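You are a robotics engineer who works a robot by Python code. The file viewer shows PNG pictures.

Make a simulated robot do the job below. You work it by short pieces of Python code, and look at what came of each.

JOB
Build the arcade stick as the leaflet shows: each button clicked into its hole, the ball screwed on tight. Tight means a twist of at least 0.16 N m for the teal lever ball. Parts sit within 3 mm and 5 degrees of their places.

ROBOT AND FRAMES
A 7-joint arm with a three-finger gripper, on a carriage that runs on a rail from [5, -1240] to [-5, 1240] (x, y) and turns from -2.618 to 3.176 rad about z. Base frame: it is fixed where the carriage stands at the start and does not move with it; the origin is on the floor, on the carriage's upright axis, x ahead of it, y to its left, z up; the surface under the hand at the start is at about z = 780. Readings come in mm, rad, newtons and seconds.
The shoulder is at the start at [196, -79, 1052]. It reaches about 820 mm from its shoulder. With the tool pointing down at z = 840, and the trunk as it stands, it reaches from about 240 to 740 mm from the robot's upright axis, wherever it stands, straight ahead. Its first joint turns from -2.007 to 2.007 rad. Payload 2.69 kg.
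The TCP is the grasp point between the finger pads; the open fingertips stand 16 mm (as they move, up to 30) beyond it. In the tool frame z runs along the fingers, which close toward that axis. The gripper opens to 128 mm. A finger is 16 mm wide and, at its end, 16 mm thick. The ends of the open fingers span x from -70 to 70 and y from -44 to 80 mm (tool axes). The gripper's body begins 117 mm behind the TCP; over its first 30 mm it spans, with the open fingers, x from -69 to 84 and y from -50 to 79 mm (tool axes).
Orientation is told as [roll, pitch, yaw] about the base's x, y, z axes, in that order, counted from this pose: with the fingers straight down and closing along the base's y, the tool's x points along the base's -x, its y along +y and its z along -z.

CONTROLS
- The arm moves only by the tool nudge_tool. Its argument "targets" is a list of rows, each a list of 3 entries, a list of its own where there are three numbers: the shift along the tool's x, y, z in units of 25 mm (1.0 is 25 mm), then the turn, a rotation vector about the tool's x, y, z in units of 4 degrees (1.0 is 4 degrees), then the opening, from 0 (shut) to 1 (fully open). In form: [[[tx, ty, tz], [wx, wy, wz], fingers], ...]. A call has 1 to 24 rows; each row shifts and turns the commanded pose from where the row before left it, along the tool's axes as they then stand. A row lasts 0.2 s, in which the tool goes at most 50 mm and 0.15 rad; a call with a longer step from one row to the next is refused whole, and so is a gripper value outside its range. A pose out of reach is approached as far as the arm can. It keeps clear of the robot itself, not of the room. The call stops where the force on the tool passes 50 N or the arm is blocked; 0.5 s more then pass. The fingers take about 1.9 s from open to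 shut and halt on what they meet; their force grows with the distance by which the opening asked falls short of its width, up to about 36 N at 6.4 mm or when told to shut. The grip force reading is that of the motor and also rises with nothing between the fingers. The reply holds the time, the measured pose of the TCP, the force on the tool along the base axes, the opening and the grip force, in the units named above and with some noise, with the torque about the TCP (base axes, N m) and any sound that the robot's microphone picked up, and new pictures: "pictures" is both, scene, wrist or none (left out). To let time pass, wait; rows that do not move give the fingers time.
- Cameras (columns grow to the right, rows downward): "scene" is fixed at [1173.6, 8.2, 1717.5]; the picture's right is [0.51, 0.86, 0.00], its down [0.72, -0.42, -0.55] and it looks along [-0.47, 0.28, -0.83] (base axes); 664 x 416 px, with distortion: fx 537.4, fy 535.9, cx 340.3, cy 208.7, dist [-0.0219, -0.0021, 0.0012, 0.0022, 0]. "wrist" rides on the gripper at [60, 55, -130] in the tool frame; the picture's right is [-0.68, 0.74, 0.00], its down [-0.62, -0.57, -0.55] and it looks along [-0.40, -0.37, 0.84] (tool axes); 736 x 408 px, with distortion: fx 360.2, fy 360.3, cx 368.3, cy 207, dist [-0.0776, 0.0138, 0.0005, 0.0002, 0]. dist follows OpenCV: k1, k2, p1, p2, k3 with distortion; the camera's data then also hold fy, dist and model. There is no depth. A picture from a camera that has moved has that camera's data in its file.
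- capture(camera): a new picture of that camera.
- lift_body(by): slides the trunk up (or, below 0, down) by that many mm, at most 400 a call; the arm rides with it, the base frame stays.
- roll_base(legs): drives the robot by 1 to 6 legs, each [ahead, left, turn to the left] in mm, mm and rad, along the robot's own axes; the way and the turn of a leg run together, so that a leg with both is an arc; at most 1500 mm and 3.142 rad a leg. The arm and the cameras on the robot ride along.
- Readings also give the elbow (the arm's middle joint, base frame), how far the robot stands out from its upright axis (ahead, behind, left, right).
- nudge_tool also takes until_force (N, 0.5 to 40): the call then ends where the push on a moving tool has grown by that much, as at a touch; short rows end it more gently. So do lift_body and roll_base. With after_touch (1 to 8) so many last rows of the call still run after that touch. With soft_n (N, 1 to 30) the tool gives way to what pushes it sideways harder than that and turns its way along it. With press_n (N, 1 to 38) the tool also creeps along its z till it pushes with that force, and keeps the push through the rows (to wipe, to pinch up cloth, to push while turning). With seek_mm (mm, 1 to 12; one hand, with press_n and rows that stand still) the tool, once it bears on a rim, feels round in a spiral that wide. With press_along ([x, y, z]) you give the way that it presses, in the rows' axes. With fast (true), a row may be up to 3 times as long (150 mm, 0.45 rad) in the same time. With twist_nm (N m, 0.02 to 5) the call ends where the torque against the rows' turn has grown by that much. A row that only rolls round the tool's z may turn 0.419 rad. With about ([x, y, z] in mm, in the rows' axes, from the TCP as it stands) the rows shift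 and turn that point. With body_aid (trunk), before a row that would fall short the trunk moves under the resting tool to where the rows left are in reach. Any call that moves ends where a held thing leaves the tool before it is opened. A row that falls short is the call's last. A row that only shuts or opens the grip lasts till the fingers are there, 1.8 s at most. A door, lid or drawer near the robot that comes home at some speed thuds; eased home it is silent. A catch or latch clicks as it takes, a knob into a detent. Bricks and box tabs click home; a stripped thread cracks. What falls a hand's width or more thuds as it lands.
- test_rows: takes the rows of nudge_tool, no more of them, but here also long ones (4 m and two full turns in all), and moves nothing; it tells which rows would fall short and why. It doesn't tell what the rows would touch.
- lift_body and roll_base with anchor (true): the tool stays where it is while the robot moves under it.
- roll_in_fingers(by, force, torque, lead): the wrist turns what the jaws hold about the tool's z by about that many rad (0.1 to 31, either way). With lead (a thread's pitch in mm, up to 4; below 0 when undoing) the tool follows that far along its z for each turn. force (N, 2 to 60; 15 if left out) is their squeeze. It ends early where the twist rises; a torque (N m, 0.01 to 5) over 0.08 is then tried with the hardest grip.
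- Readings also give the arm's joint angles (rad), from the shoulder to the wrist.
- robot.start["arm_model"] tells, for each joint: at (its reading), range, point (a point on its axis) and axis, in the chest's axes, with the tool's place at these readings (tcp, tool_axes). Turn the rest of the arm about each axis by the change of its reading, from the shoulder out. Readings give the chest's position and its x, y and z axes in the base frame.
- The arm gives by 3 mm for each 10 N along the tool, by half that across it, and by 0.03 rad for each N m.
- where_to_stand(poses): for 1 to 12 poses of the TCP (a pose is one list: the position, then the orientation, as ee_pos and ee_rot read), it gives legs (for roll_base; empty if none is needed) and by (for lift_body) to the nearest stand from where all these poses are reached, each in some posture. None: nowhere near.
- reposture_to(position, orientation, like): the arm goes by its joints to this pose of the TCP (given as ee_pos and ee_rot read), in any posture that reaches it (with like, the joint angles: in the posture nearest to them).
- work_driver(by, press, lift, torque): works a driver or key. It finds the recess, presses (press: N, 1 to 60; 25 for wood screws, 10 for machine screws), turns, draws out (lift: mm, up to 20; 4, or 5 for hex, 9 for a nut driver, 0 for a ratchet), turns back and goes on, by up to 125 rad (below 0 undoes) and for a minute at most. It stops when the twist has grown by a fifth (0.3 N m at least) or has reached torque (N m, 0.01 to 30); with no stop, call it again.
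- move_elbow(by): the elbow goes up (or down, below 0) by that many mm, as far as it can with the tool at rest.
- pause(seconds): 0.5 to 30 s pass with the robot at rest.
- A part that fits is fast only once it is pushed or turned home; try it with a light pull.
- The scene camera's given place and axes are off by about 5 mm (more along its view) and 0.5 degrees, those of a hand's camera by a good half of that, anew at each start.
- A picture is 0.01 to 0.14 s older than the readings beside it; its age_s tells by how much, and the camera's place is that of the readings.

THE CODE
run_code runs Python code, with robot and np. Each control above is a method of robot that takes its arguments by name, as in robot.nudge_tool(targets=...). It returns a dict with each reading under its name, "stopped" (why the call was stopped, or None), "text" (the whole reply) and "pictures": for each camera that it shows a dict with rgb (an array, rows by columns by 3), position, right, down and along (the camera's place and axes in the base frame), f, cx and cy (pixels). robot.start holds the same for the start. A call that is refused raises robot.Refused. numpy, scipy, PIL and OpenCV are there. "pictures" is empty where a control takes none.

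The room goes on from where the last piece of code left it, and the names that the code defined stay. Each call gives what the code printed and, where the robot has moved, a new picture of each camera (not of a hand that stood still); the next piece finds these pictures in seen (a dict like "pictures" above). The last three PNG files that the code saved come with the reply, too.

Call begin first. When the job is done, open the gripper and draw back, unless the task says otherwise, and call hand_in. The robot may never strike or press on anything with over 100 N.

Request:
begin()

```text
The code runs in /workdir/runs/start0.
t: 0.0
ee_pos: [550.4, -47.8, 983.0]
ee_rot: [0.001, -0.002, 0.0]
ft_force: [0.6, 0.5, 0.4]
ft_torque: [0.03, 0.02, 0.0]
finger_gap: 128.2
grip_force: 0.0
joint angles: [0.524, -0.611, 0.34, 1.67, -0.375, 1.333, -0.29]
elbow: [324.7, -66.7, 1331.0]
trunk travel left (down, up): [-689.0, 301.0]
robot x, y, heading: [-1.3, 1.8, -0.002]
stands out: [630.0, 219.0, 1451.0, 1451.0]
chest position: [-0.3, 0.5, 1072.1]
chest axes: [[1.0, 0.0, 0.0], [0.0, 1.0, 0.0], [0.0, 0.0, 1.0]]
at 0 s; pictures: scene, wrist
```

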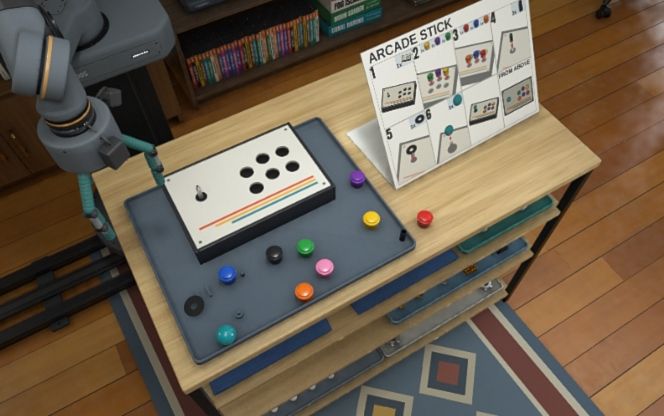

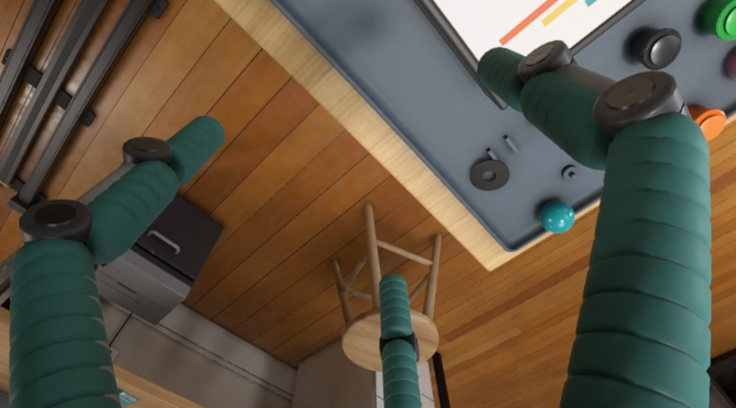

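```python
import cv2, json
from PIL import Image
print({k:v for k,v in robot.start.items() if k not in('pictures',)})
for k,p in robot.start['pictures'].items():
    print(k,{a:b for a,b in p.items() if a!='rgb'})
im=robot.start['pictures']['scene']['rgb']
def crop(im,x0,y0,x1,y1,s,name):
    Image.fromarray(im).crop((x0,y0,x1,y1)).resize((int((x1-x0)*s),int((y1-y0)*s)),Image.BICUBIC).save(name)
crop(im,340,0,560,200,5,'a.png')
crop(im,110,100,450,380,4,'b.png')
```

```text
{'stopped': None, 'text': 't: 0.0\nee_pos: [550.4, -47.8, 983.0]\nee_rot: [0.001, -0.002, 0.0]\nft_force: [0.6, 0.5, 0.4]\nft_torque: [0.03, 0.02, 0.0]\nfinger_gap: 128.2\ngrip_force: 0.0\njoint angles: [0.524, -0.611, 0.34, 1.67, -0.375, 1.333, -0.29]\nelbow: [324.7, -66.7, 1331.0]\ntrunk travel left (down, up): [-689.0, 301.0]\nrobot x, y, heading: [-1.3, 1.8, -0.002]\nstands out: [630.0, 219.0, 1451.0, 1451.0]\nchest position: [-0.3, 0.5, 1072.1]\nchest axes: [[1.0, 0.0, 0.0], [0.0, 1.0, 0.0], [0.0, 0.0, 1.0]]', 't': 0.0, 'ee_pos': [550.4, -47.8, 983.0], 'ee_rot': [0.001, -0.002, 0.0], 'ft_force': [0.6, 0.5, 0.4], 'ft_torque': [0.03, 0.02, 0.0], 'finger_gap': 128.2, 'grip_force': 0.0, 'joint angles': [0.524, -0.611, 0.34, 1.67, -0.375, 1.333, -0.29], 'elbow': [324.7, -66.7, 1331.0], 'trunk travel left (down, up)': [-689.0, 301.0], 'robot x, y, heading': [-1.3, 1.8, -0.002], 'stands out': [630.0, 219.0, 1451.0, 1451.0], 'chest position': [-0.3, 0.5, 1072.1], 'chest axes': [[1.0, 0.0, 0.0], [0.0, 1.0, 0.0], [0.0, 0.0, 1.0]], 'arm_model': {'at': [0.52447, -0.61017, 0.34016, 1.6708, -0.37507, 1.33378, -0.28938], 'range': [[-1.95477, 1.95477], [-2.35619, 2.35619], [-0.31416, 2.70526], [0.03491, 2.56563], [-2.86234, 2.86234], [-2.86234, 2.86234], [-3.00197, 3.00197]], 'point': [[60.0, 0.0, -100.0], [195.9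, -78.6, -20.0], [195.9, -78.6, 0.0], [324.4, -67.6, 259.0], [406.5, -60.5, 259.0], [549.4, -48.2, 191.4], [549.4, -48.2, 121.4]], 'axis': [[0.0, 0.0, -1.0], [0.0, 0.0, -1.0], [-0.0857, 0.9963, 0.0], [-0.0857, 0.9963, 0.0], [0.9013, 0.0775, -0.4262], [0.2471, 0.83, -0.5001], [0.0, 0.0001, -1.0]], 'slides': [False, False, False, False, False, False, False], 'tcp': [549.4, -48.2, -88.6], 'tool_axes': [[-1.0, 0.0001, 0.0], [0.0001, 1.0, 0.0001], [0.0, 0.0001, -1.0]]}}
scene {'position': array([1173.6,    8.2, 1717.5]), 'right': array([0.5056, 0.8628, 0.    ]), 'down': array([ 0.7203, -0.4221, -0.5505]), 'along': array([-0.4749,  0.2783, -0.8348]), 'f': 537.4, 'cx': 340.3, 'cy': 208.7, 'fy': 535.9, 'dist': array([-0.0219, -0.0021,  0.0012,  0.0022,  0.    ]), 'model': 'radial', 'age_s': 0.043}
wrist {'position': array([ 490.4,    6.6, 1114.5]), 'right': array([6.765e-01, 7.364e-01, 4.000e-04]), 'down': array([ 0.6158, -0.5661,  0.5481]), 'along': array([ 0.4038, -0.3705, -0.8364]), 'f': 360.2, 'cx': 368.3, 'cy': 207.0, 'fy': 360.3, 'dist': array([-0.0776,  0.0138,  0.0005,  0.0002,  0.    ]), 'model': 'radial', 'age_s': 0.039}
at 0 s; pictures: a.png, b.png
```

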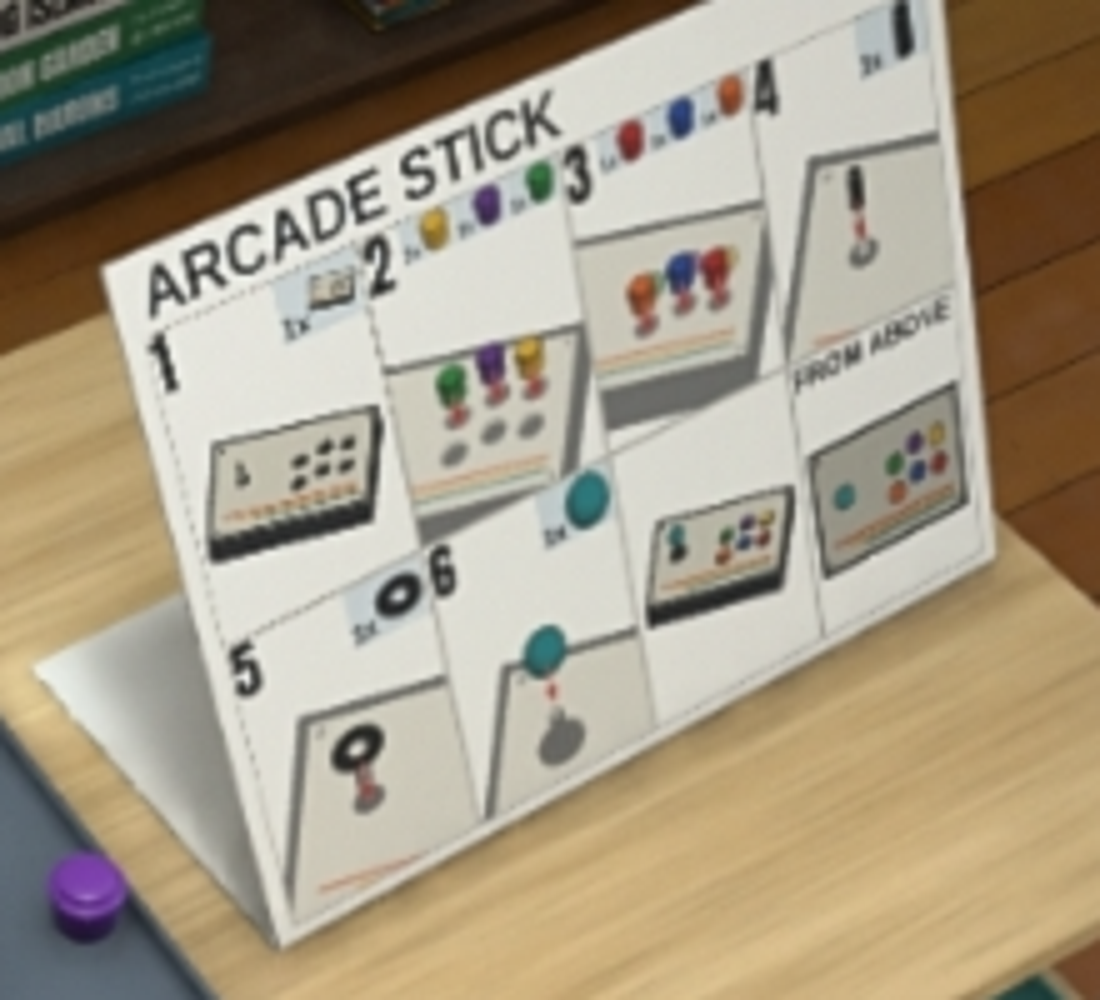

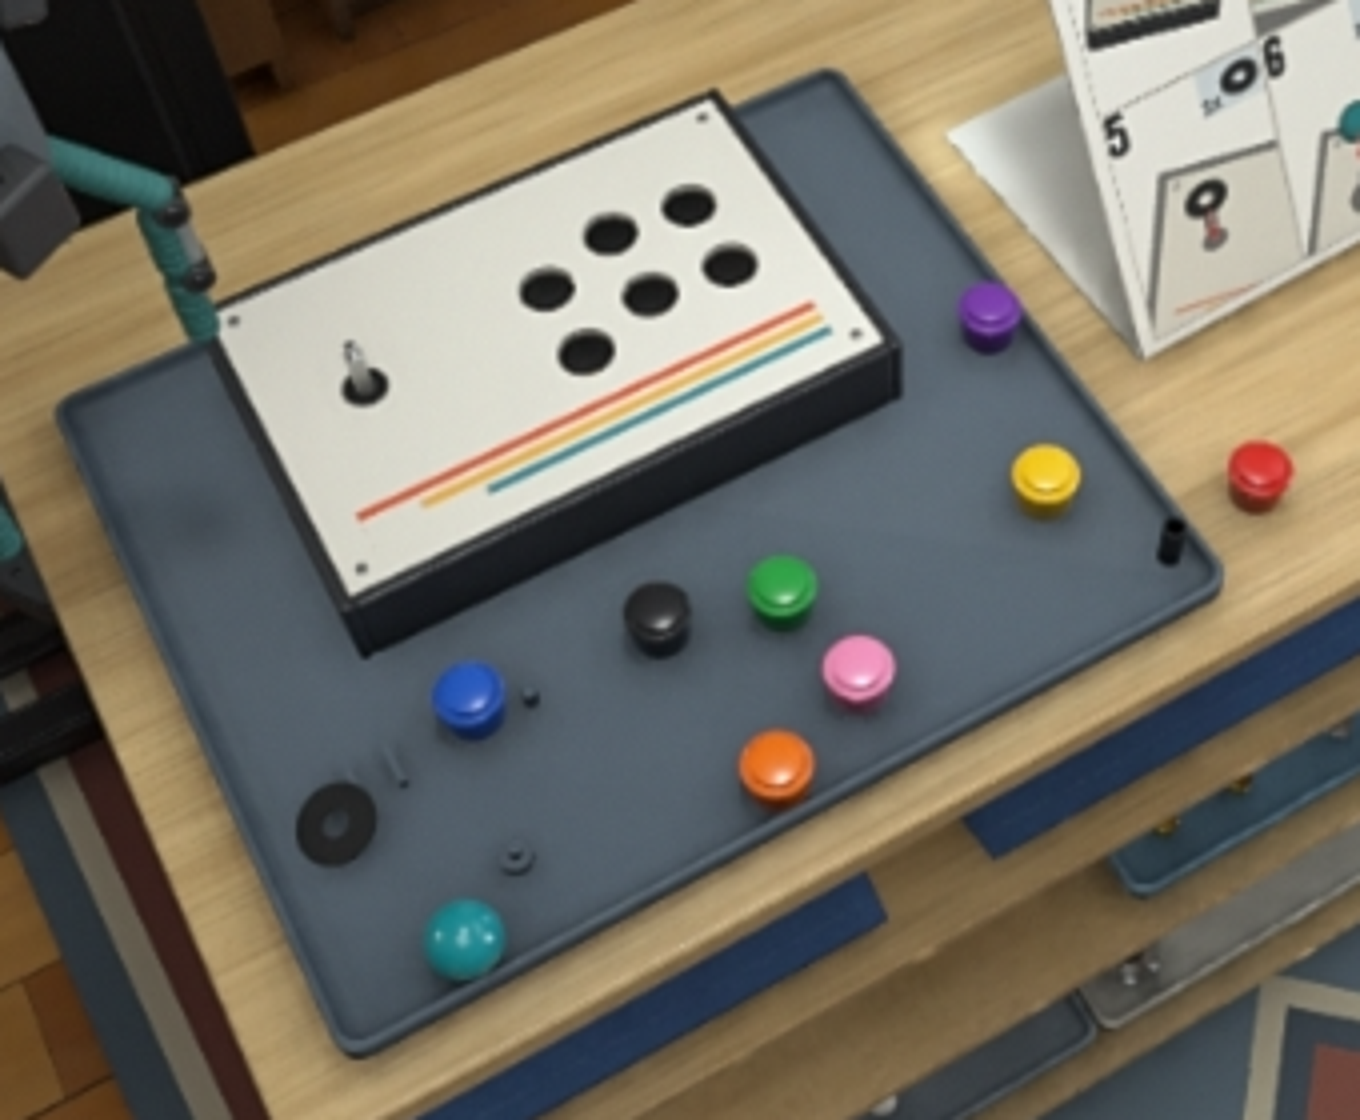

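```python
from scipy.spatial.transform import Rotation as Rot
R0=np.array([[-1,0,0],[0,1,0],[0,0,-1.]])
def Rof(rpy): return Rot.from_euler('xyz',rpy).as_matrix()@R0
def rpyof(R): return Rot.from_matrix(R@R0.T).as_euler('xyz')
def K(p): return np.array([[p['f'],0,p['cx']],[0,p.get('fy',p['f']),p['cy']],[0,0,1.]])
def Rc(p): return np.array([p['right'],p['down'],p['along']],float).T
def ray(p,u,v):
    n=cv2.undistortPointsIter(np.array([[[u,v]]],float),K(p),np.array(p['dist'],float),None,None,(3,100,1e-9))[0,0]
    d=Rc(p)@np.array([n[0],n[1],1.]); return np.array(p['position'],float),d/np.linalg.norm(d)
def onz(p,u,v,z):
    o,d=ray(p,u,v); return o+d*(z-o[2])/d[2]
def proj(p,X):
    X=np.atleast_2d(np.array(X,float)); c=(X-p['position'])@Rc(p)
    return cv2.projectPoints(c,np.zeros(3),np.zeros(3),K(p),np.array(p['dist'],float))[0][:,0]
S0=robot.start['pictures']['scene']; W0=robot.start['pictures']['wrist']
pts=dict(purple=(989,310,810),yellow=(1045,472,810),red=(1259,467,810),green=(782,583,810),black=(657,610,810),pink=(858,663,810),orange=(777,760,810),blue=(468,692,810),ball=(464,938,800),washer=(336,823,785),sleeve=(1170,558,785),
 h1=(546,289,825),h2=(610,233,825),h3=(688,205,825),h4=(586,352,825),h5=(650,294,825),h6=(729,264,825),lever=(365,386,825),c1=(214,308,825),c2=(716,92,825),c3=(899,345,825),c4=(350,603,825),c4b=(366,655,782),
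 t1=(58,410,785),t2=(835,68,785),t3=(1222,580,785),t4=(352,1055,785))
for k,(u,v,z) in pts.items():
    print(k,onz(S0,110+u/4,100+v/4,z).round(1))
for k,(u,v,z) in dict(l1=(397,188,780),l2=(539,111,780),l3=(347,133,780),tb1=(186,393,780),tb2=(601,160,780),tb3=(92,175,780)).items(): print(k,onz(S0,u,v,z).round(1))
crop(W0['rgb'],400,0,736,270,4,'a.png')
```

```text
purple [607.3 381.4 810. ]
yellow [707.9 352.8 810. ]
red [759.5 446.8 810. ]
green [697.6 209.1 810. ]
black [680.3 150.1 810. ]
pink [754.  219.5 810. ]
orange [778.8 162.6 810. ]
blue [674.8  53.7 810. ]
ball [780.3   3.3 800. ]
washer [692.4 -25.9 785. ]
sleeve [770. 389. 785.]
h1 [488. 183. 825.]
h2 [471.1 228.2 825. ]
h3 [475.  272.7 825. ]
h4 [535.3 183.6 825. ]
h5 [518.5 228.4 825. ]
h6 [521.8 273.1 825. ]
lever [497.7  77.7 825. ]
c1 [411.4  28.4 825. ]
c2 [410.1 323.  825. ]
c3 [612.5 323.8 825. ]
c4 [611.4  23.5 825. ]
c4b [615.5  20.  782. ]
t1 [399.3 -65.4 785. ]
t2 [394.5 406.1 785. ]
t3 [793.5 404.3 785. ]
t4 [798.2 -61.1 785. ]
l1 [655.7 452.6 780. ]
l2 [637.9 870.4 780. ]
l3 [467.1 440.1 780. ]
tb1 [833.1 -98.7 780. ]
tb2 [821.1 888.4 780. ]
tb3 [ 287.1 -105.3  780. ]
at 0 s; pictures: a.png
```

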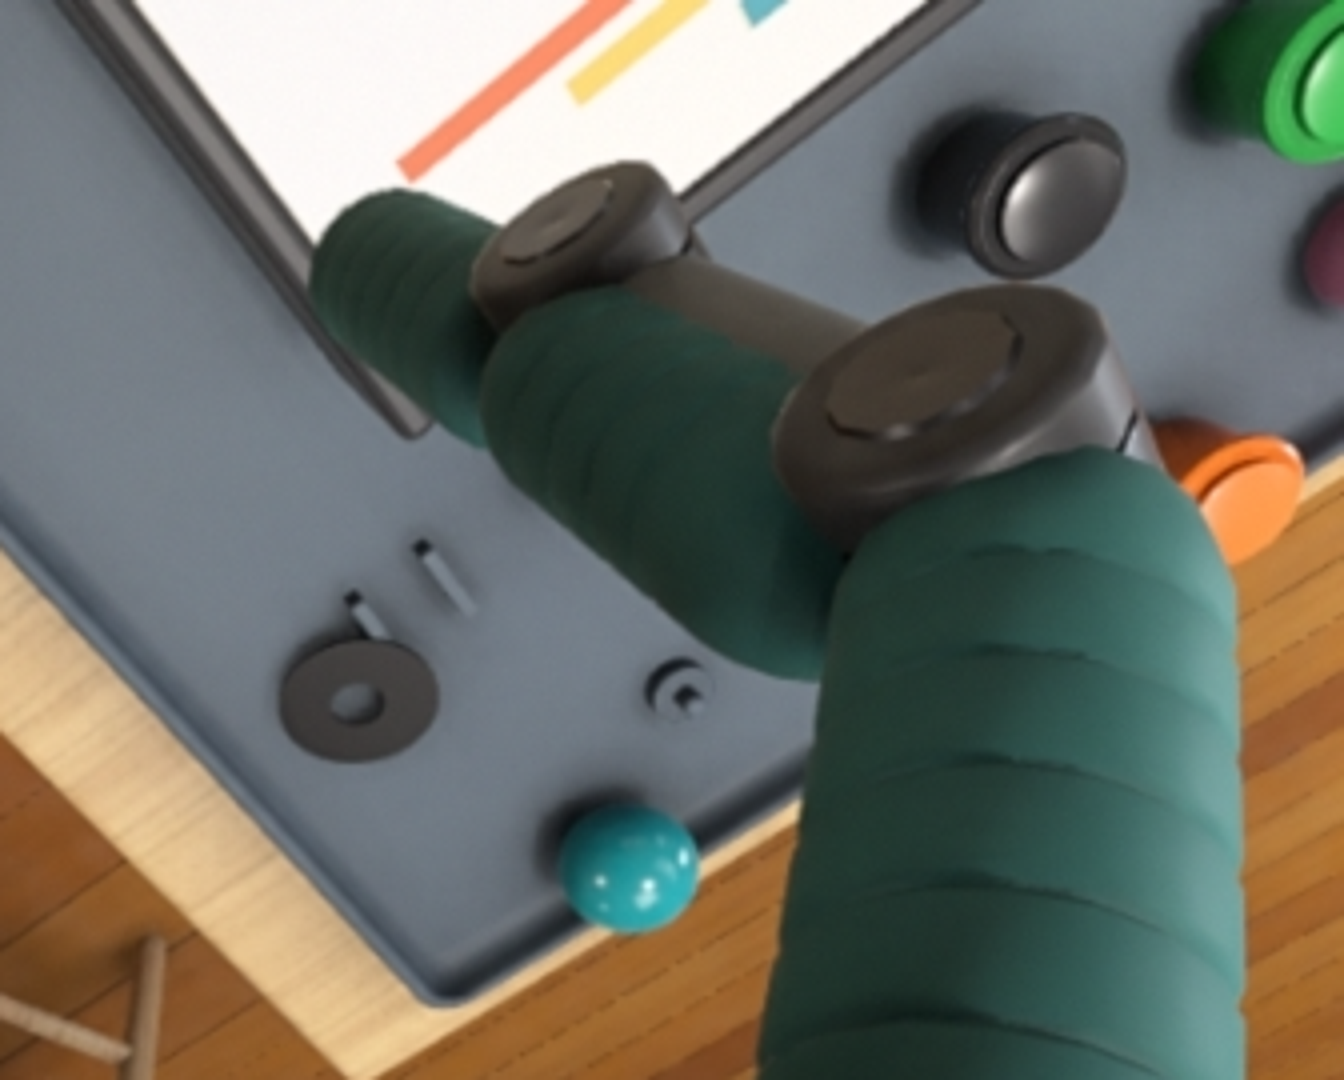

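```python
def P(x,y,z,yaw=0): return [x,y,z,0,0,yaw]
for name,poses in dict(all=[P(780,3,795),P(692,-26,790),P(760,447,800),P(770,389,795),P(779,163,800),P(471,228,830),P(497,77,900)],
  ball=[P(780,3,795),P(780,3,920),P(497,77,920),P(497,77,850)],
  red=[P(760,447,795),P(760,447,920),P(522,273,920),P(522,273,830)],
  orange=[P(780,163,795),P(780,163,920),P(535,183,920),P(535,183,830)]).items():
    try:
        r=robot.where_to_stand(poses=poses); print(name,r['text'])
    except Exception as e: print(name,e)
```

```text
all legs: None
by: None
ball legs: None
by: None
red legs: None
by: None
orange legs: None
by: None
at 0 s; pictures: scene, wrist
```

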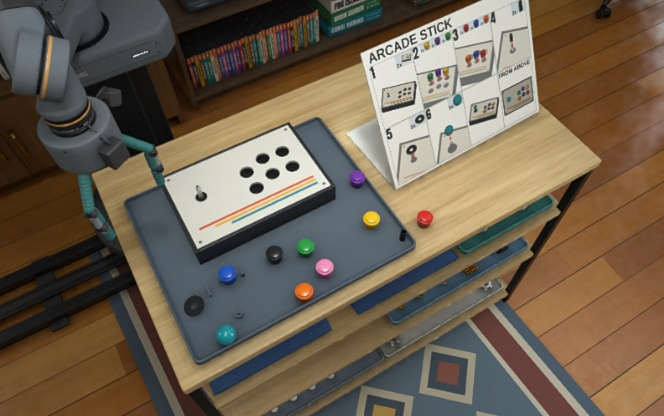

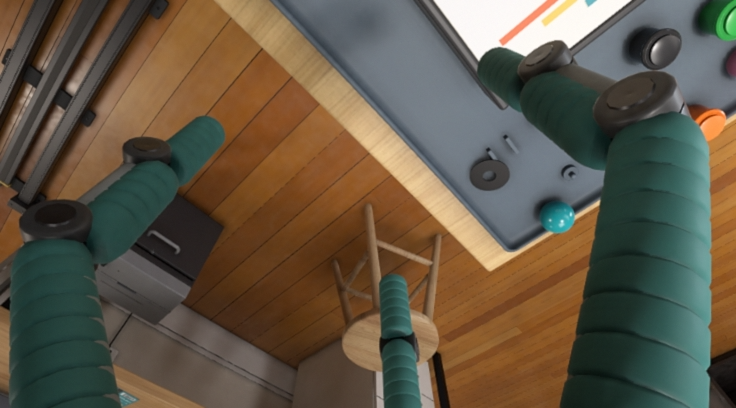

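```python
import pickle
ST={'r':robot.start,'g':1.0}
LOG=[]
def upd(r):
    if 'ee_pos' in r: ST['r']=r
    return r
def pose():
    r=ST['r']; return np.array(r['ee_pos'],float),Rof(r['ee_rot'])
def brief(r=None):
    r=r or ST['r']
    ks=['t','ee_pos','ee_rot','ft_force','ft_torque','finger_gap','grip_force','stopped']
    s=' '.join(f"{k}={r.get(k)}" for k in ks)
    known=set(ks)|{'text','pictures','joint angles','elbow','trunk travel left (down, up)','robot x, y, heading','stands out','chest position','chest axes'}
    ex={k:v for k,v in r.items() if k not in known and k!='arm_model'}
    print(s,ex if ex else '')
def rows_between(p0,Ra,p1,Rb,g,step=35,astep=0.11,n=None):
    rv=Rot.from_matrix(Ra.T@Rb).as_rotvec()
    if n is None: n=int(max(1,np.ceil(np.linalg.norm(p1-p0)/step),np.ceil(np.linalg.norm(rv)/astep)))
    rows=[];R=Ra.copy()
    for i in range(n):
        d=R.T@((p1-p0)/n)
        rows.append([(d/25).tolist(),(np.degrees(rv/n)/4).tolist(),float(g)])
        R=R@Rot.from_rotvec(rv/n).as_matrix()
    return rows
def goto(p,R=None,g=None,step=35,astep=0.11,pictures=None,**kw):
    p0,Ra=pose()
    p=np.array(p,float)
    if R is None: R=Ra
    if g is None: g=ST['g']
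    ST['g']=g
    rows=rows_between(p0,Ra,p,R,g,step,astep)
    while rows:
        a=dict(kw)
        if pictures and len(rows)<=24: a['pictures']=pictures
        r=upd(robot.nudge_tool(targets=rows[:24],**a)); rows=rows[24:]
        if r['stopped']: print('STOPPED',r['stopped']); break
    return r
def grip(g,**kw):
    ST['g']=g
    return upd(robot.nudge_tool(targets=[[[0,0,0],[0,0,0],float(g)]],**kw))
def Y(yaw_deg,lean_deg=0,lean_dir=0):
    # yaw about z, then lean fingers outward toward lean_dir (deg)
    R=Rof([0,0,np.radians(yaw_deg)])
    a=np.radians(lean_dir); ax=np.array([np.sin(a),-np.cos(a),0])
    return Rot.from_rotvec(ax*np.radians(lean_deg)).as_matrix()@R
print(Y(0,10)[:,2])
r=upd(robot.roll_base(legs=[[0,180,0]])); print(r['text'])
r=goto([560,180,983],Y(0),pictures='wrist'); print(r['text'])
r=robot.capture(camera='wrist'); print(r.keys(), r['text'])
```

```text
[ 0.17364818  0.         -0.98480775]
t: 1.8
ee_pos: [548.7, 132.5, 983.6]
ee_rot: [0.001, -0.002, 0.002]
ft_force: [0.7, 0.1, 0.0]
ft_torque: [-0.01, 0.02, 0.01]
finger_gap: 128.2
grip_force: 0.0
joint angles: [0.524, -0.611, 0.34, 1.67, -0.375, 1.333, -0.29]
elbow: [324.5, 111.2, 1331.0]
trunk travel left (down, up): [-689.0, 301.0]
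robot x, y, heading: [-3.4, 178.9, 0.004]
stands out: [630.0, 218.0, 1271.0, 1630.0]
chest position: [-2.1, 179.0, 1072.1]
chest axes: [[1.0, 0.0016, 0.0], [-0.0016, 1.0, -0.0005], [0.0, 0.0005, 1.0]]
t: 2.8
ee_pos: [559.1, 178.3, 983.5]
ee_rot: [0.001, -0.002, 0.002]
ft_force: [-0.1, -0.2, 0.1]
ft_torque: [0.0, 0.0, -0.04]
finger_gap: 128.2
grip_force: 0.0
joint angles: [0.436, -0.618, 0.372, 1.623, -0.384, 1.354, -0.201]
elbow: [335.2, 139.7, 1326.3]
joints allow a turn about the tool's z of: [3.316, -2.793]
trunk travel left (down, up): [-689.0, 301.0]
robot x, y, heading: [1.6, 184.4, 0.001]
stands out: [640.0, 218.0, 1270.0, 1630.0]
chest position: [-2.1, 179.0, 1072.2]
chest axes: [[1.0, 0.0015, 0.0001], [-0.0015, 1.0, 0.0001], [-0.0001, -0.0001, 1.0]]
dict_keys(['stopped', 'text', 'taken', 'pictures']) taken
at 3 s; pictures: scene, wrist
```

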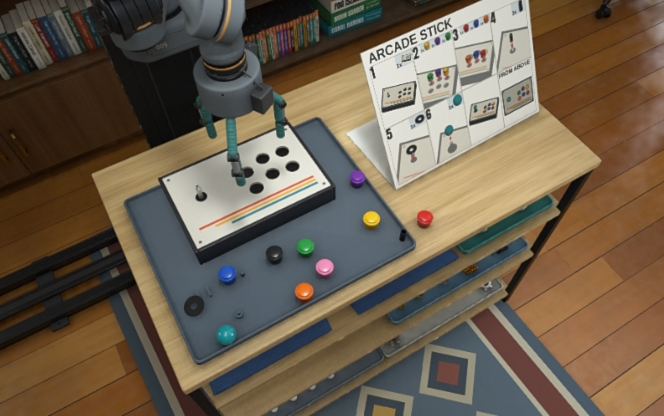

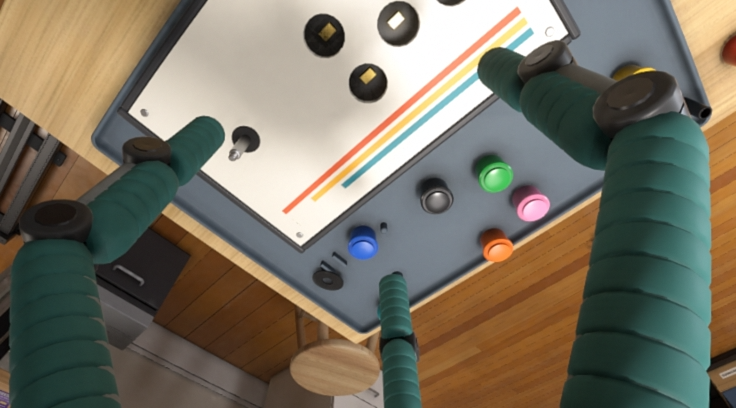

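```python
o,d=ray(S0,361,54); print('leaflet top', o+d*(449-o[1])/d[1])
CAL=[]
def shot(tag=None,store=CAL):
    r=upd(robot.nudge_tool(targets=[[[0,0,0],[0,0,0],float(ST['g'])]],pictures='wrist'))
    p=dict(r['pictures']['wrist']); p['ee_pos']=np.array(r['ee_pos']); p['R']=Rof(r['ee_rot']); p['tag']=tag; p['gap']=r['finger_gap']
    if store is not None: store.append(p)
    return p
def sheet(ps,name,cols=2,s=1.0):
    ims=[p['rgb'] if isinstance(p,dict) else p for p in ps]
    h,w=ims[0].shape[:2]; rows=(len(ims)+cols-1)//cols
    out=np.zeros((rows*h,cols*w,3),np.uint8)
    for i,im in enumerate(ims): out[i//cols*h:(i//cols+1)*h,i%cols*w:(i%cols+1)*w]=im
    Image.fromarray(out).resize((int(cols*w*s),int(rows*h*s)),Image.BICUBIC).save(name)
for yaw,pos in [(0,[510,200,950]),(45,[500,200,950]),(90,[500,200,950]),(135,[510,200,950]),(60,[480,180,980]),(-45,[510,200,950]),(-90,[510,200,950]),(-135,[510,200,950])]:
    r=goto(pos,Y(yaw)); p=shot(yaw); brief(); print(ST['r']['joint angles'])
    # camera mount as given
    print('   mount',(p['R'].T@(p['position']-p['ee_pos'])).round(2),(p['R'].T@p['along']).round(4),(p['R'].T@p['right']).round(4))
sheet(CAL,'a.png')
```

```text
leaflet top [ 498.65416749  449.         1030.89974138]
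t=3.9 ee_pos=[510.2, 202.0, 948.8] ee_rot=[-0.001, -0.001, 0.001] ft_force=[-0.1, 0.6, 0.2] ft_torque=[-0.03, 0.01, 0.05] finger_gap=128.2 grip_force=0.1 stopped=None {'mean force': [0.0, -0.67, -0.36], "joints allow a turn about the tool's z of": [3.142, -2.967]}
[0.452, -0.735, 0.281, 1.92, -0.298, 1.101, -0.016]
   mount [  60.21   54.93 -131.12] [-0.4039 -0.3703  0.8366] [-0.6766  0.7363 -0.0008]
t=6.3 ee_pos=[500.5, 200.3, 950.9] ee_rot=[0.004, 0.0, 0.778] ft_force=[0.9, -0.5, 0.1] ft_torque=[0.0, 0.02, 0.01] finger_gap=128.2 grip_force=0.0 stopped=None {'mean force': [-0.27, -0.23, 0.01], "joints allow a turn about the tool's z of": [4.014, -2.269]}
[0.518, -0.822, 0.272, 1.925, -0.297, 1.11, -0.775]
   mount [  59.38   55.38 -131.08] [-0.4051 -0.3708  0.8357] [-6.756e-01  7.373e-01 -4.000e-04]
t=8.5 ee_pos=[499.4, 200.1, 951.1] ee_rot=[0.004, 0.001, 1.577] ft_force=[-0.3, 0.3, 1.3] ft_torque=[-0.01, 0.01, -0.01] finger_gap=128.2 grip_force=0.0 stopped=None {'mean force': [-0.5, 0.14, 0.46], "joints allow a turn about the tool's z of": [4.712, -1.396]}
[0.567, -0.89, 0.288, 1.901, -0.302, 1.121, -1.559]
   mount [  60.49   55.4  -130.82] [-0.4047 -0.3719  0.8355] [-0.6755  0.7373  0.0009]
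t=10.8 ee_pos=[509.6, 199.4, 950.2] ee_rot=[0.001, 0.004, 2.355] ft_force=[0.4, -0.1, -0.4] ft_torque=[0.01, -0.01, -0.05] finger_gap=128.2 grip_force=0.2 stopped=None {'mean force': [0.24, -0.08, 0.75], "joints allow a turn about the tool's z of": [5.585, -0.698]}
[0.599, -0.923, 0.33, 1.841, -0.312, 1.134, -2.335]
   mount [  61.68   55.07 -130.6 ] [-0.4042 -0.3716  0.8358] [-0.6751  0.7378  0.0016]
t=13.8 ee_pos=[480.7, 178.9, 980.2] ee_rot=[0.001, -0.005, 1.042] ft_force=[-0.2, 0.2, -0.1] ft_torque=[-0.03, -0.02, -0.02] finger_gap=128.2 grip_force=0.0 stopped=None {'mean force': [0.36, -0.54, -0.45], "joints allow a turn about the tool's z of": [4.363, -1.92]}
[0.578, -0.857, 0.171, 1.937, -0.33, 1.211, -1.096]
   mount [  59.39   54.12 -129.34] [-0.4041 -0.3711  0.8361] [-6.761e-01  7.369e-01  4.000e-04]
t=18.0 ee_pos=[510.0, 200.7, 947.9] ee_rot=[-0.004, 0.001, -0.781] ft_force=[-0.4, -0.9, 0.7] ft_torque=[0.05, -0.01, 0.0] finger_gap=128.2 grip_force=0.1 stopped=None {'mean force': [-0.08, 0.04, 0.22], "joints allow a turn about the tool's z of": [2.443, -3.84]}
[0.33, -0.562, 0.25, 1.974, -0.291, 1.079, 0.724]
   mount [  59.22   54.54 -130.56] [-0.4016 -0.3718  0.837 ] [-0.6766  0.7363  0.0025]
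t=20.3 ee_pos=[509.5, 200.7, 951.3] ee_rot=[0.001, -0.001, -1.573] ft_force=[0.3, 0.2, -0.3] ft_torque=[0.0, -0.01, -0.02] finger_gap=128.2 grip_force=0.0 stopped=None {'mean force': [-0.16, 0.07, 0.1], "joints allow a turn about the tool's z of": [1.745, -4.538]}
[0.279, -0.487, 0.23, 1.99, -0.293, 1.079, 1.491]
   mount [  58.59   53.5  -130.21] [-0.4047 -0.373   0.8349] [-0.6763  0.7367  0.0014]
t=22.5 ee_pos=[509.1, 199.7, 950.0] ee_rot=[0.0, 0.002, -2.353] ft_force=[-0.4, 0.1, -0.6] ft_torque=[0.03, -0.01, -0.01] finger_gap=128.2 grip_force=0.1 stopped=None {'mean force': [0.35, -0.29, -0.46], "joints allow a turn about the tool's z of": [0.873, -5.236]}
[0.169, -0.321, 0.211, 2.021, -0.284, 1.059, 2.22]
   mount [  59.97   56.41 -131.08] [-0.404  -0.371   0.8362] [-6.765e-01  7.365e-01 -2.000e-04]
at 23 s; pictures: scene, wrist, a.png
```

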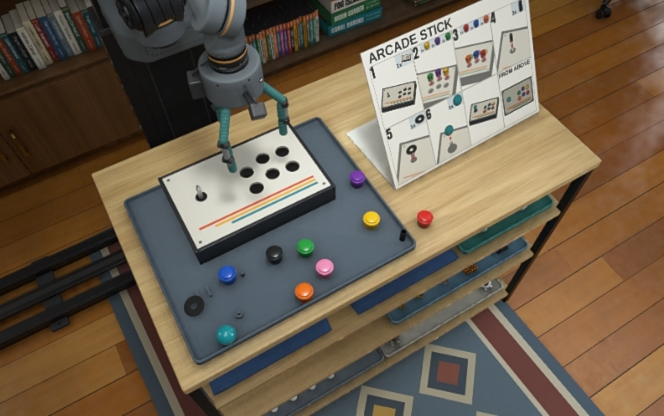

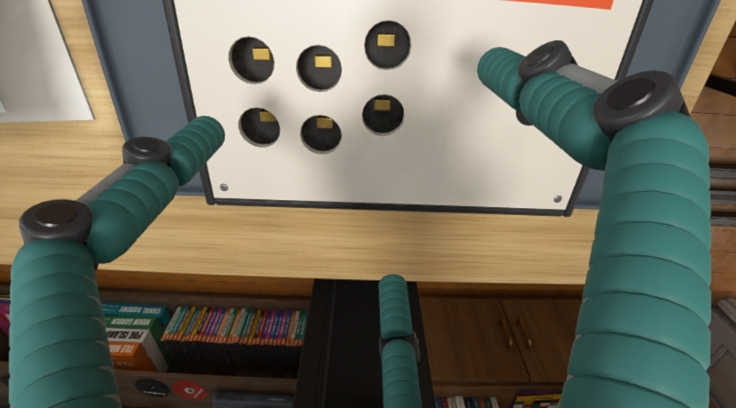

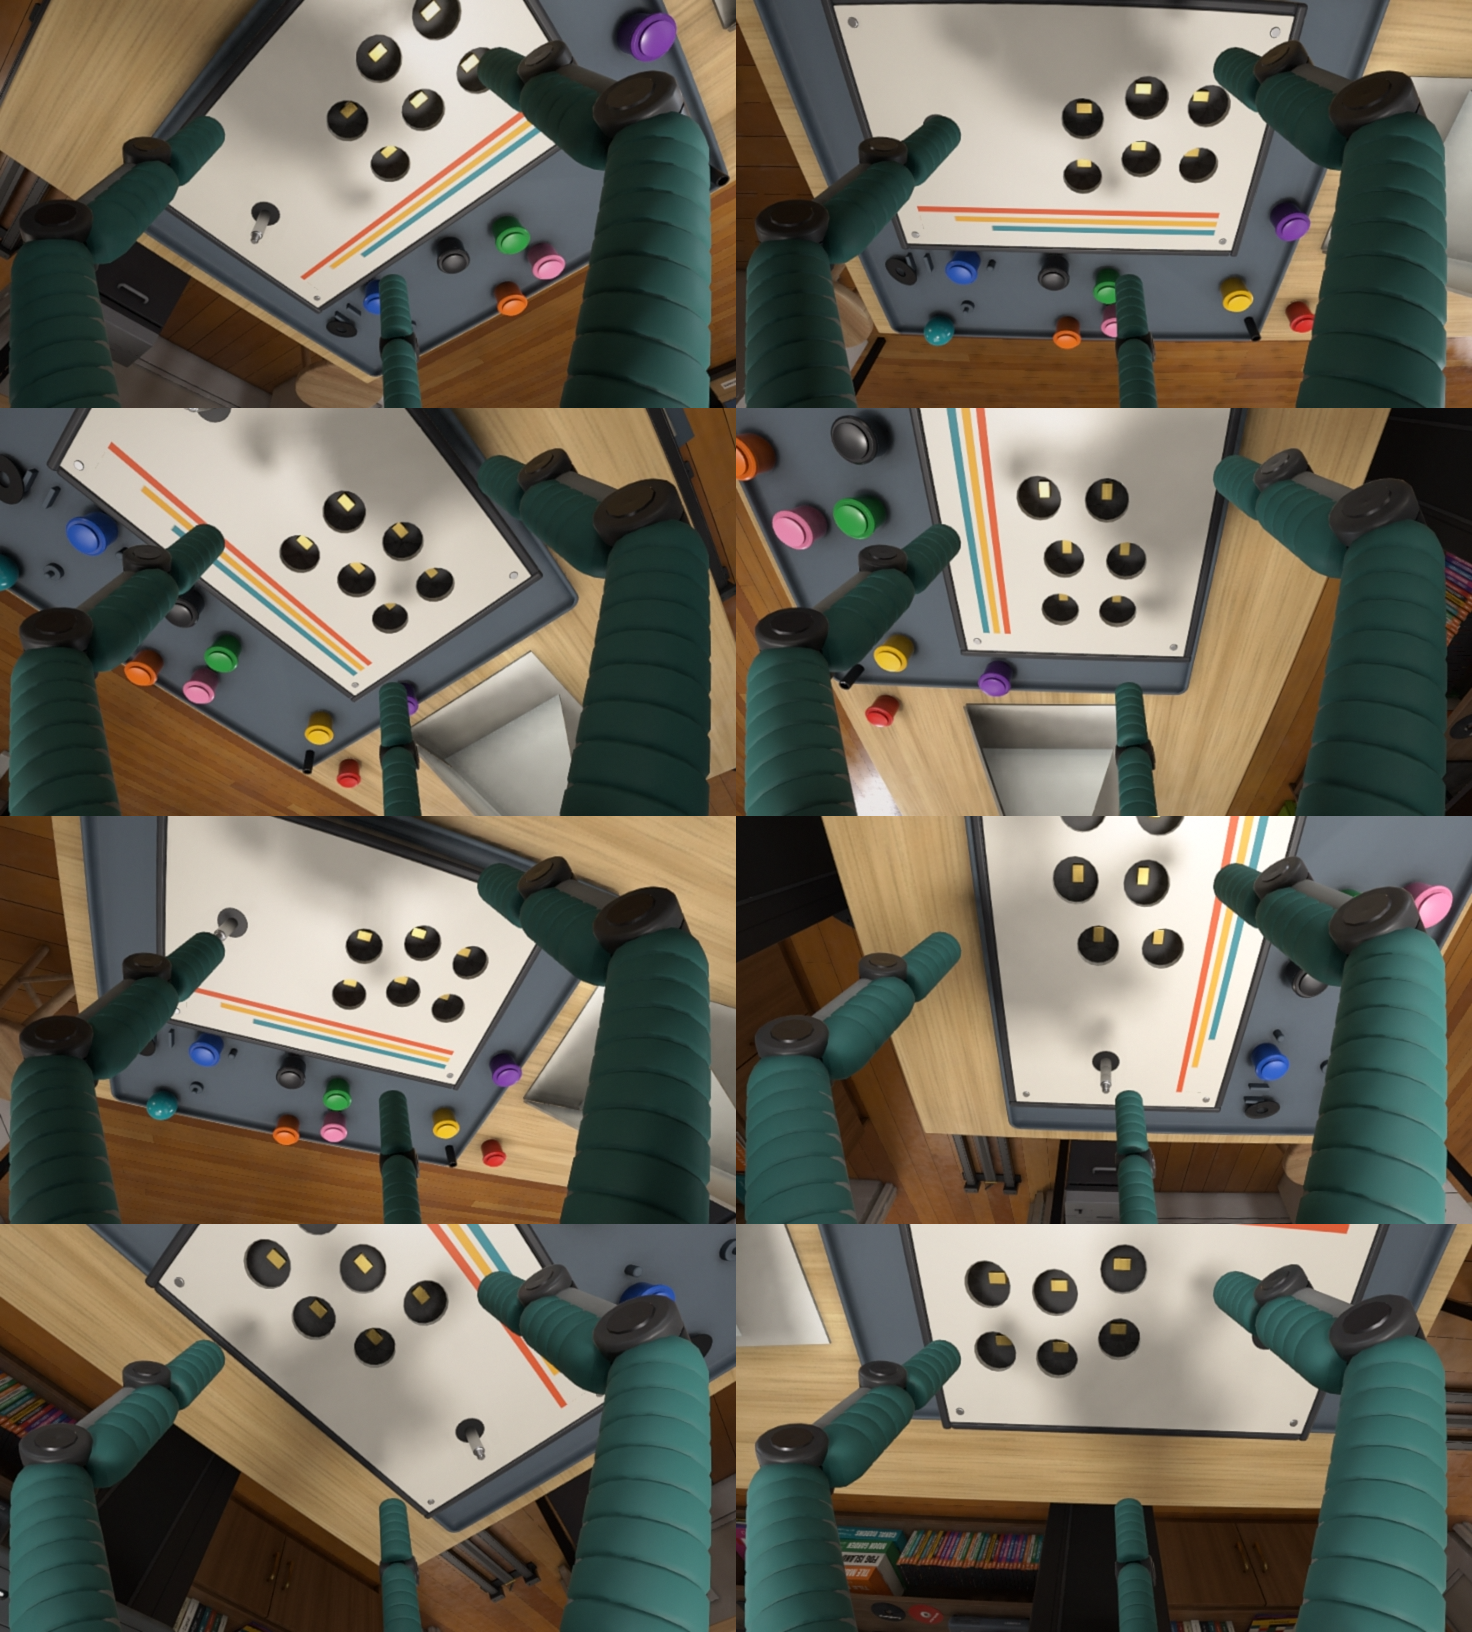

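```python
from scipy.optimize import least_squares
from scipy.ndimage import map_coordinates, gaussian_filter
H0=np.array([[488,183],[471.1,228.2],[475,272.7],[535.3,183.6],[518.5,228.4],[521.8,273.1]])
def corr(p,x):
    q=dict(p); Rm=Rc(p); 
    q['position']=np.array(p['position'])+Rm@x[:3]
    Rn=Rm@Rot.from_rotvec(x[3:6]).as_matrix()
    q['right'],q['down'],q['along']=Rn.T
    return q
def rays(p,uv):
    n=cv2.undistortPointsIter(np.array(uv,float).reshape(-1,1,2),K(p),np.array(p['dist'],float),None,None,(3,50,1e-9))[:,0]
    d=np.c_[n,np.ones(len(n))]@Rc(p).T
    return d
def onzs(p,uv,z):
    d=rays(p,uv); o=np.array(p['position']); return o+d*((z-o[2])/d[:,2])[:,None]
def blobs(p):
    im=p['rgb'].astype(float); b=im[...,2]
    bg=cv2.morphologyEx(gaussian_filter(b,1),cv2.MORPH_CLOSE,cv2.getStructuringElement(cv2.MORPH_ELLIPSE,(61,61)))
    m=((b/bg)<0.8).astype(np.uint8)
    cs,_=cv2.findContours(m,cv2.RETR_LIST,cv2.CHAIN_APPROX_NONE)
    out=[]
    for c in cs:
        A=cv2.contourArea(c)
        if 500<A<2500 and len(c)>20:
            e=cv2.fitEllipse(c); 
            if abs(A/(np.pi*e[1][0]*e[1][1]/4)-1)<0.06: out.append(e)
    return out
OBS=[]
for i,p in enumerate(CAL):
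    for e in blobs(p):
        X=onz(p,*e[0],825); dd=np.linalg.norm(H0-X[:2],axis=1); j=dd.argmin()
        if dd[j]<18:
            # subpixel edge
            b=p['rgb'][...,2].astype(float); pts_=[]
            for a in np.linspace(0,2*np.pi,48,endpoint=False):
                t=np.radians(e[2]); v=np.array([e[1][0]/2*np.cos(a),e[1][1]/2*np.sin(a)]); v=np.array([[np.cos(t),-np.sin(t)],[np.sin(t),np.cos(t)]])@v
                u=v/np.linalg.norm(v); s=np.arange(3,-3,-0.1); q=np.array(e[0])+v+s[:,None]*u
                if q.min()<1 or q[:,1].max()>406: continue
                pr=map_coordinates(b,[q[:,1],q[:,0]],order=1)
                hi=pr[:5].mean(); lo=pr[-15:].min()
                gr=-np.gradient(gaussian_filter(pr,4)); 
                k=np.argmax(gr); 
                # first strong gradient peak from outside
                for kk in range(2,len(gr)-2):
                    if gr[kk]>=gr[kk-1] and gr[kk]>gr[kk+1] and gr[kk]>0.5*gr.max(): k=kk;break
                pts_.append(q[k])
            OBS.append((i,j,np.array(pts_)))
print(len(OBS))
def res(x,usemount=True):
    out=[]
    for i,j,uv in OBS:
        q=corr(CAL[i],x[:6]*usemount); X=onzs(q,uv,x[6])
        out.append(np.linalg.norm(X[:,:2]-x[8+2*j:10+2*j],axis=1)-x[7])
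    return np.concatenate(out)
x0=np.r_[np.zeros(6),825,15,H0.ravel()]
s=least_squares(lambda x:np.r_[res(x),x[:3]/3*0.5,x[3:6]/0.005*0.5],x0,loss='soft_l1',f_scale=0.4,x_scale=np.r_[np.ones(3),np.ones(3)*.003,np.ones(14)])
print(s.x[:8].round(4),s.x[8:].reshape(-1,2).round(2),np.std(res(s.x)))
for i in range(len(CAL)):
    dd=[]
    for ii,j,uv in OBS:
        if ii==i:
            X=onzs(corr(CAL[i],s.x[:6]),uv,s.x[6])[:,:2]
            f=least_squares(lambda c:np.linalg.norm(X-c[:2],axis=1)-c[2],np.r_[X.mean(0),15],loss='soft_l1',f_scale=.3).x
            dd.append(np.r_[f[:2]-s.x[8+2*j:10+2*j],f[2]])
    print(i,len(dd),np.mean(dd,0).round(2),np.std(dd,0).round(2))
MX=s.x[:6].copy()
```

```text
10
[ 1.664900e+00 -2.819000e-01  2.312600e+01 -6.000000e-04 -8.000000e-04
  5.300000e-03  8.523573e+02  1.266640e+01] [[507.35 188.76]
 [493.51 226.44]
 [495.42 264.52]
 [546.38 188.89]
 [531.5  226.91]
 [521.8  273.1 ]] 0.7057638406184277
numpy/_core/fromnumeric.py:3860: RuntimeWarning: Mean of empty slice.
  return _methods._mean(a, axis=axis, dtype=dtype,
numpy/_core/_methods.py:144: RuntimeWarning: invalid value encountered in scalar divide
  ret = ret.dtype.type(ret / rcount)
numpy/_core/_methods.py:222: RuntimeWarning: Degrees of freedom <= 0 for slice
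  ret = _var(a, axis=axis, dtype=dtype, out=out, ddof=ddof,
numpy/_core/_methods.py:180: RuntimeWarning: invalid value encountered in divide
  arrmean = um.true_divide(arrmean, div, out=arrmean,
numpy/_core/_methods.py:214: RuntimeWarning: invalid value encountered in scalar divide
  ret = ret.dtype.type(ret / rcount)
0 0 nan nan
1 0 nan nan
2 0 nan nan
3 0 nan nan
4 0 nan nan
5 3 [ 0.32  0.1  12.57] [0.08 0.15 0.1 ]
6 5 [-0.78  0.18 12.72] [0.69 0.18 0.1 ]
7 2 [ 0.51 -0.38 12.56] [0.15 0.05 0.15]
at 23 s; pictures: none, as the robot has not moved
```

```python
BL=[blobs(p) for p in CAL]; print([len(b) for b in BL])
suv=[(546,289),(610,233),(688,205),(586,352),(650,294),(729,264)]
for z in range(815,870,5):
    Hs=np.array([onz(S0,110+u/4-.5,100+v/4-.5,z)[:2] for u,v in suv])
    d=[np.linalg.norm(Hs-onz(p,*e[0],z)[:2],axis=1).min() for p,b in zip(CAL,BL) for e in b]
    print(z,np.median(d).round(1),Hs[0].round(1))
for i,(p,b) in enumerate(zip(CAL,BL)):
    print(i,[tuple(onz(p,*e[0],840)[:2].round(0)) for e in b].__repr__().replace('np.float64',''))
```

```text
[6, 5, 8, 7, 6, 5, 5, 8]
815 27.6 [478.6 184.6]
820 24.0 [482.4 183.6]
825 23.7 [486.3 182.7]
830 19.2 [490.1 181.7]
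835 14.6 [494.  180.7]
840 12.6 [497.8 179.7]
845 11.4 [501.7 178.7]
850 12.4 [505.5 177.8]
855 13.7 [509.4 176.8]
860 18.0 [513.2 175.8]
865 20.8 [517.1 174.8]
0 [((557.0), (-95.0)), ((654.0), (33.0)), ((549.0), (188.0)), ((503.0), (188.0)), ((533.0), (232.0)), ((487.0), (232.0))]
1 [((672.0), (335.0)), ((538.0), (273.0)), ((534.0), (230.0)), ((505.0), (186.0)), ((489.0), (229.0))]
2 [((677.0), (325.0)), ((518.0), (335.0)), ((540.0), (270.0)), ((495.0), (270.0)), ((536.0), (227.0)), ((552.0), (184.0)), ((491.0), (227.0)), ((507.0), (183.0))]
3 [((690.0), (322.0)), ((498.0), (270.0)), ((543.0), (270.0)), ((494.0), (226.0)), ((540.0), (227.0)), ((510.0), (183.0)), ((556.0), (183.0))]
4 [((673.0), (328.0)), ((538.0), (270.0)), ((550.0), (183.0)), ((534.0), (226.0)), ((493.0), (269.0)), ((489.0), (226.0))]
5 [((664.0), (40.0)), ((550.0), (190.0)), ((505.0), (190.0)), ((489.0), (233.0)), ((535.0), (235.0))]
6 [((506.0), (191.0)), ((490.0), (234.0)), ((552.0), (191.0)), ((535.0), (235.0)), ((494.0), (278.0))]
7 [((274.0), (286.0)), ((494.0), (232.0)), ((511.0), (47.0)), ((500.0), (274.0)), ((510.0), (189.0)), ((539.0), (232.0)), ((543.0), (276.0)), ((555.0), (189.0))]
at 23 s; pictures: none, as the robot has not moved
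```

```python
H0=np.array([[507,187],[491,230],[496,273],[552,187],[536,230],[541,273.]])
def rim(p,e):
    b=p['rgb'][...,2].astype(float); pts_=[]
    for a in np.linspace(0,2*np.pi,48,endpoint=False):
        t=np.radians(e[2]); v=np.array([e[1][0]/2*np.cos(a),e[1][1]/2*np.sin(a)]); v=np.array([[np.cos(t),-np.sin(t)],[np.sin(t),np.cos(t)]])@v
        u=v/np.linalg.norm(v); s=np.arange(3,-3,-0.1); q=np.array(e[0])+v+s[:,None]*u
        if q.min()<1 or q[:,1].max()>406: continue
        pr=map_coordinates(b,[q[:,1],q[:,0]],order=1)
        gr=-np.gradient(gaussian_filter(pr,4)); k=np.argmax(gr)
        for kk in range(2,len(gr)-2):
            if gr[kk]>=gr[kk-1] and gr[kk]>gr[kk+1] and gr[kk]>0.5*gr.max(): k=kk;break
        pts_.append(q[k])
    return np.array(pts_)
def calib(z0=840):
    global OBS
    OBS=[]
    for i,p in enumerate(CAL):
        for e in blobs(p):
            X=onz(p,*e[0],z0); dd=np.linalg.norm(H0-X[:2],axis=1); j=dd.argmin()
            if dd[j]<14: OBS.append((i,j,rim(p,e)))
    print(len(OBS))
    x0=np.r_[np.zeros(6),z0,15,H0.ravel()]
    s=least_squares(lambda x:np.r_[res(x),x[:3]/3*3,x[3:6]/0.005*3],x0,loss='soft_l1',f_scale=0.6,x_scale=np.r_[np.ones(3),np.ones(3)*.003,np.ones(14)])
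    print(s.x[:8].round(4),s.x[8:].reshape(-1,2).round(2),np.std(res(s.x)))
    for i in range(len(CAL)):
        dd=[]
        for ii,j,uv in OBS:
            if ii==i:
                X=onzs(corr(CAL[i],s.x[:6]),uv,s.x[6])[:,:2]
                f=least_squares(lambda c:np.linalg.norm(X-c[:2],axis=1)-c[2],np.r_[X.mean(0),15],loss='soft_l1',f_scale=.3).x
                dd.append(np.r_[f[:2]-s.x[8+2*j:10+2*j],f[2]])
        if dd: print(i,len(dd),np.mean(dd,0).round(2),np.std(dd,0).round(2))
    return s.x
CX=calib()
```

```text
40
[-5.461000e-01  5.402000e-01 -9.840000e-02 -5.300000e-03  1.100000e-02
 -1.000000e-04  8.382933e+02  1.482140e+01] [[507.21 186.93]
 [490.75 230.57]
 [494.47 274.12]
 [553.08 187.05]
 [536.69 231.09]
 [540.56 274.92]] 1.1287137337992097
0 4 [-0.25  0.74 14.77] [0.03 0.1  0.05]
1 4 [ 0.5   1.61 14.88] [0.07 0.2  0.04]
2 6 [-0.03  0.36 14.84] [0.1  0.31 0.03]
3 6 [ 0.78 -0.94 14.85] [0.2  0.34 0.04]
4 5 [ 0.13 -0.43 14.76] [0.1  0.2  0.01]
5 4 [ 0.49  0.17 15.19] [0.52 0.86 0.88]
6 5 [-1.75  0.34 14.79] [0.17 0.12 0.12]
7 6 [ 0.33 -0.73 15.21] [1.05 0.87 1.18]
at 23 s; pictures: none, as the robot has not moved
```

```python
import time
t0=time.time()
A=[];B=[];J=[]
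for i in range(8):
    c=robot.capture(camera='wrist')['pictures']['wrist']; A.append(np.r_[c['position'],c['along'],c['right']])
print(np.array(A).round(4)); print(time.time()-t0)
for i in range(8):
    r=upd(robot.nudge_tool(targets=[[[0,0,0],[0,0,0],1.0]],pictures='wrist')); c=r['pictures']['wrist']; B.append(np.r_[r['ee_pos'],r['ee_rot'],c['position'],c['along']]); J.append(r['joint angles'])
np.set_printoptions(suppress=True,linewidth=200)
print(np.array(B)); print(np.array(J)); print(time.time()-t0, r['t'])
```

```text
[[ 5.9120e+02  2.0230e+02  1.0812e+03 -5.4680e-01 -2.3900e-02 -8.3700e-01
   4.5600e-02 -9.9900e-01 -1.2000e-03]
 [ 5.9120e+02  2.0230e+02  1.0812e+03 -5.4680e-01 -2.3900e-02 -8.3700e-01
   4.5600e-02 -9.9900e-01 -1.2000e-03]
 [ 5.9120e+02  2.0230e+02  1.0812e+03 -5.4680e-01 -2.3900e-02 -8.3700e-01
   4.5600e-02 -9.9900e-01 -1.2000e-03]
 [ 5.9120e+02  2.0230e+02  1.0812e+03 -5.4680e-01 -2.3900e-02 -8.3700e-01
   4.5600e-02 -9.9900e-01 -1.2000e-03]
 [ 5.9120e+02  2.0230e+02  1.0812e+03 -5.4680e-01 -2.3900e-02 -8.3700e-01
   4.5600e-02 -9.9900e-01 -1.2000e-03]
 [ 5.9120e+02  2.0230e+02  1.0812e+03 -5.4680e-01 -2.3900e-02 -8.3700e-01
   4.5600e-02 -9.9900e-01 -1.2000e-03]
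 [ 5.9120e+02  2.0230e+02  1.0812e+03 -5.4680e-01 -2.3900e-02 -8.3700e-01
   4.5600e-02 -9.9900e-01 -1.2000e-03]
 [ 5.9120e+02  2.0230e+02  1.0812e+03 -5.4680e-01 -2.3900e-02 -8.3700e-01
   4.5600e-02 -9.9900e-01 -1.2000e-03]]
3.4820213317871094
[[ 509.2     199.7     950.        0.        0.002    -2.352   591.2     202.5    1081.2      -0.5466   -0.0248   -0.8371]
 [ 509.2     199.7     950.        0.        0.002    -2.352   591.2     202.5    1081.2      -0.5466   -0.0249   -0.8371]
 [ 509.2     199.7     950.        0.        0.002    -2.352   591.2     202.4    1081.2      -0.5466   -0.0249   -0.8371]
 [ 509.2     199.7     950.        0.        0.002    -2.352   591.2     202.4    1081.2      -0.5466   -0.0249   -0.8371]
 [ 509.2     199.7     950.        0.        0.002    -2.352   591.2     202.5    1081.2      -0.5466   -0.0249   -0.8371]
 [ 509.2     199.7     950.        0.        0.002    -2.352   591.2     202.4    1081.2      -0.5466   -0.0249   -0.8371]
 [ 509.2     199.7     950.        0.        0.002    -2.352   591.2     202.4    1081.2      -0.5466   -0.0249   -0.8371]
 [ 509.2     199.7     950.        0.        0.002    -2.352   591.2     202.4    1081.2      -0.5466   -0.0249   -0.8371]]
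[[ 0.171 -0.321  0.211  2.021 -0.284  1.059  2.22 ]
 [ 0.171 -0.323  0.211  2.021 -0.284  1.059  2.218]
 [ 0.171 -0.323  0.211  2.021 -0.284  1.059  2.218]
 [ 0.171 -0.321  0.211  2.021 -0.284  1.059  2.218]
 [ 0.171 -0.323  0.211  2.021 -0.284  1.059  2.218]
 [ 0.171 -0.323  0.211  2.021 -0.284  1.059  2.218]
 [ 0.171 -0.323  0.211  2.021 -0.284  1.059  2.218]
 [ 0.171 -0.323  0.211  2.021 -0.284  1.059  2.218]]
14.024059534072876 24.9
at 25 s; pictures: scene, wrist
```

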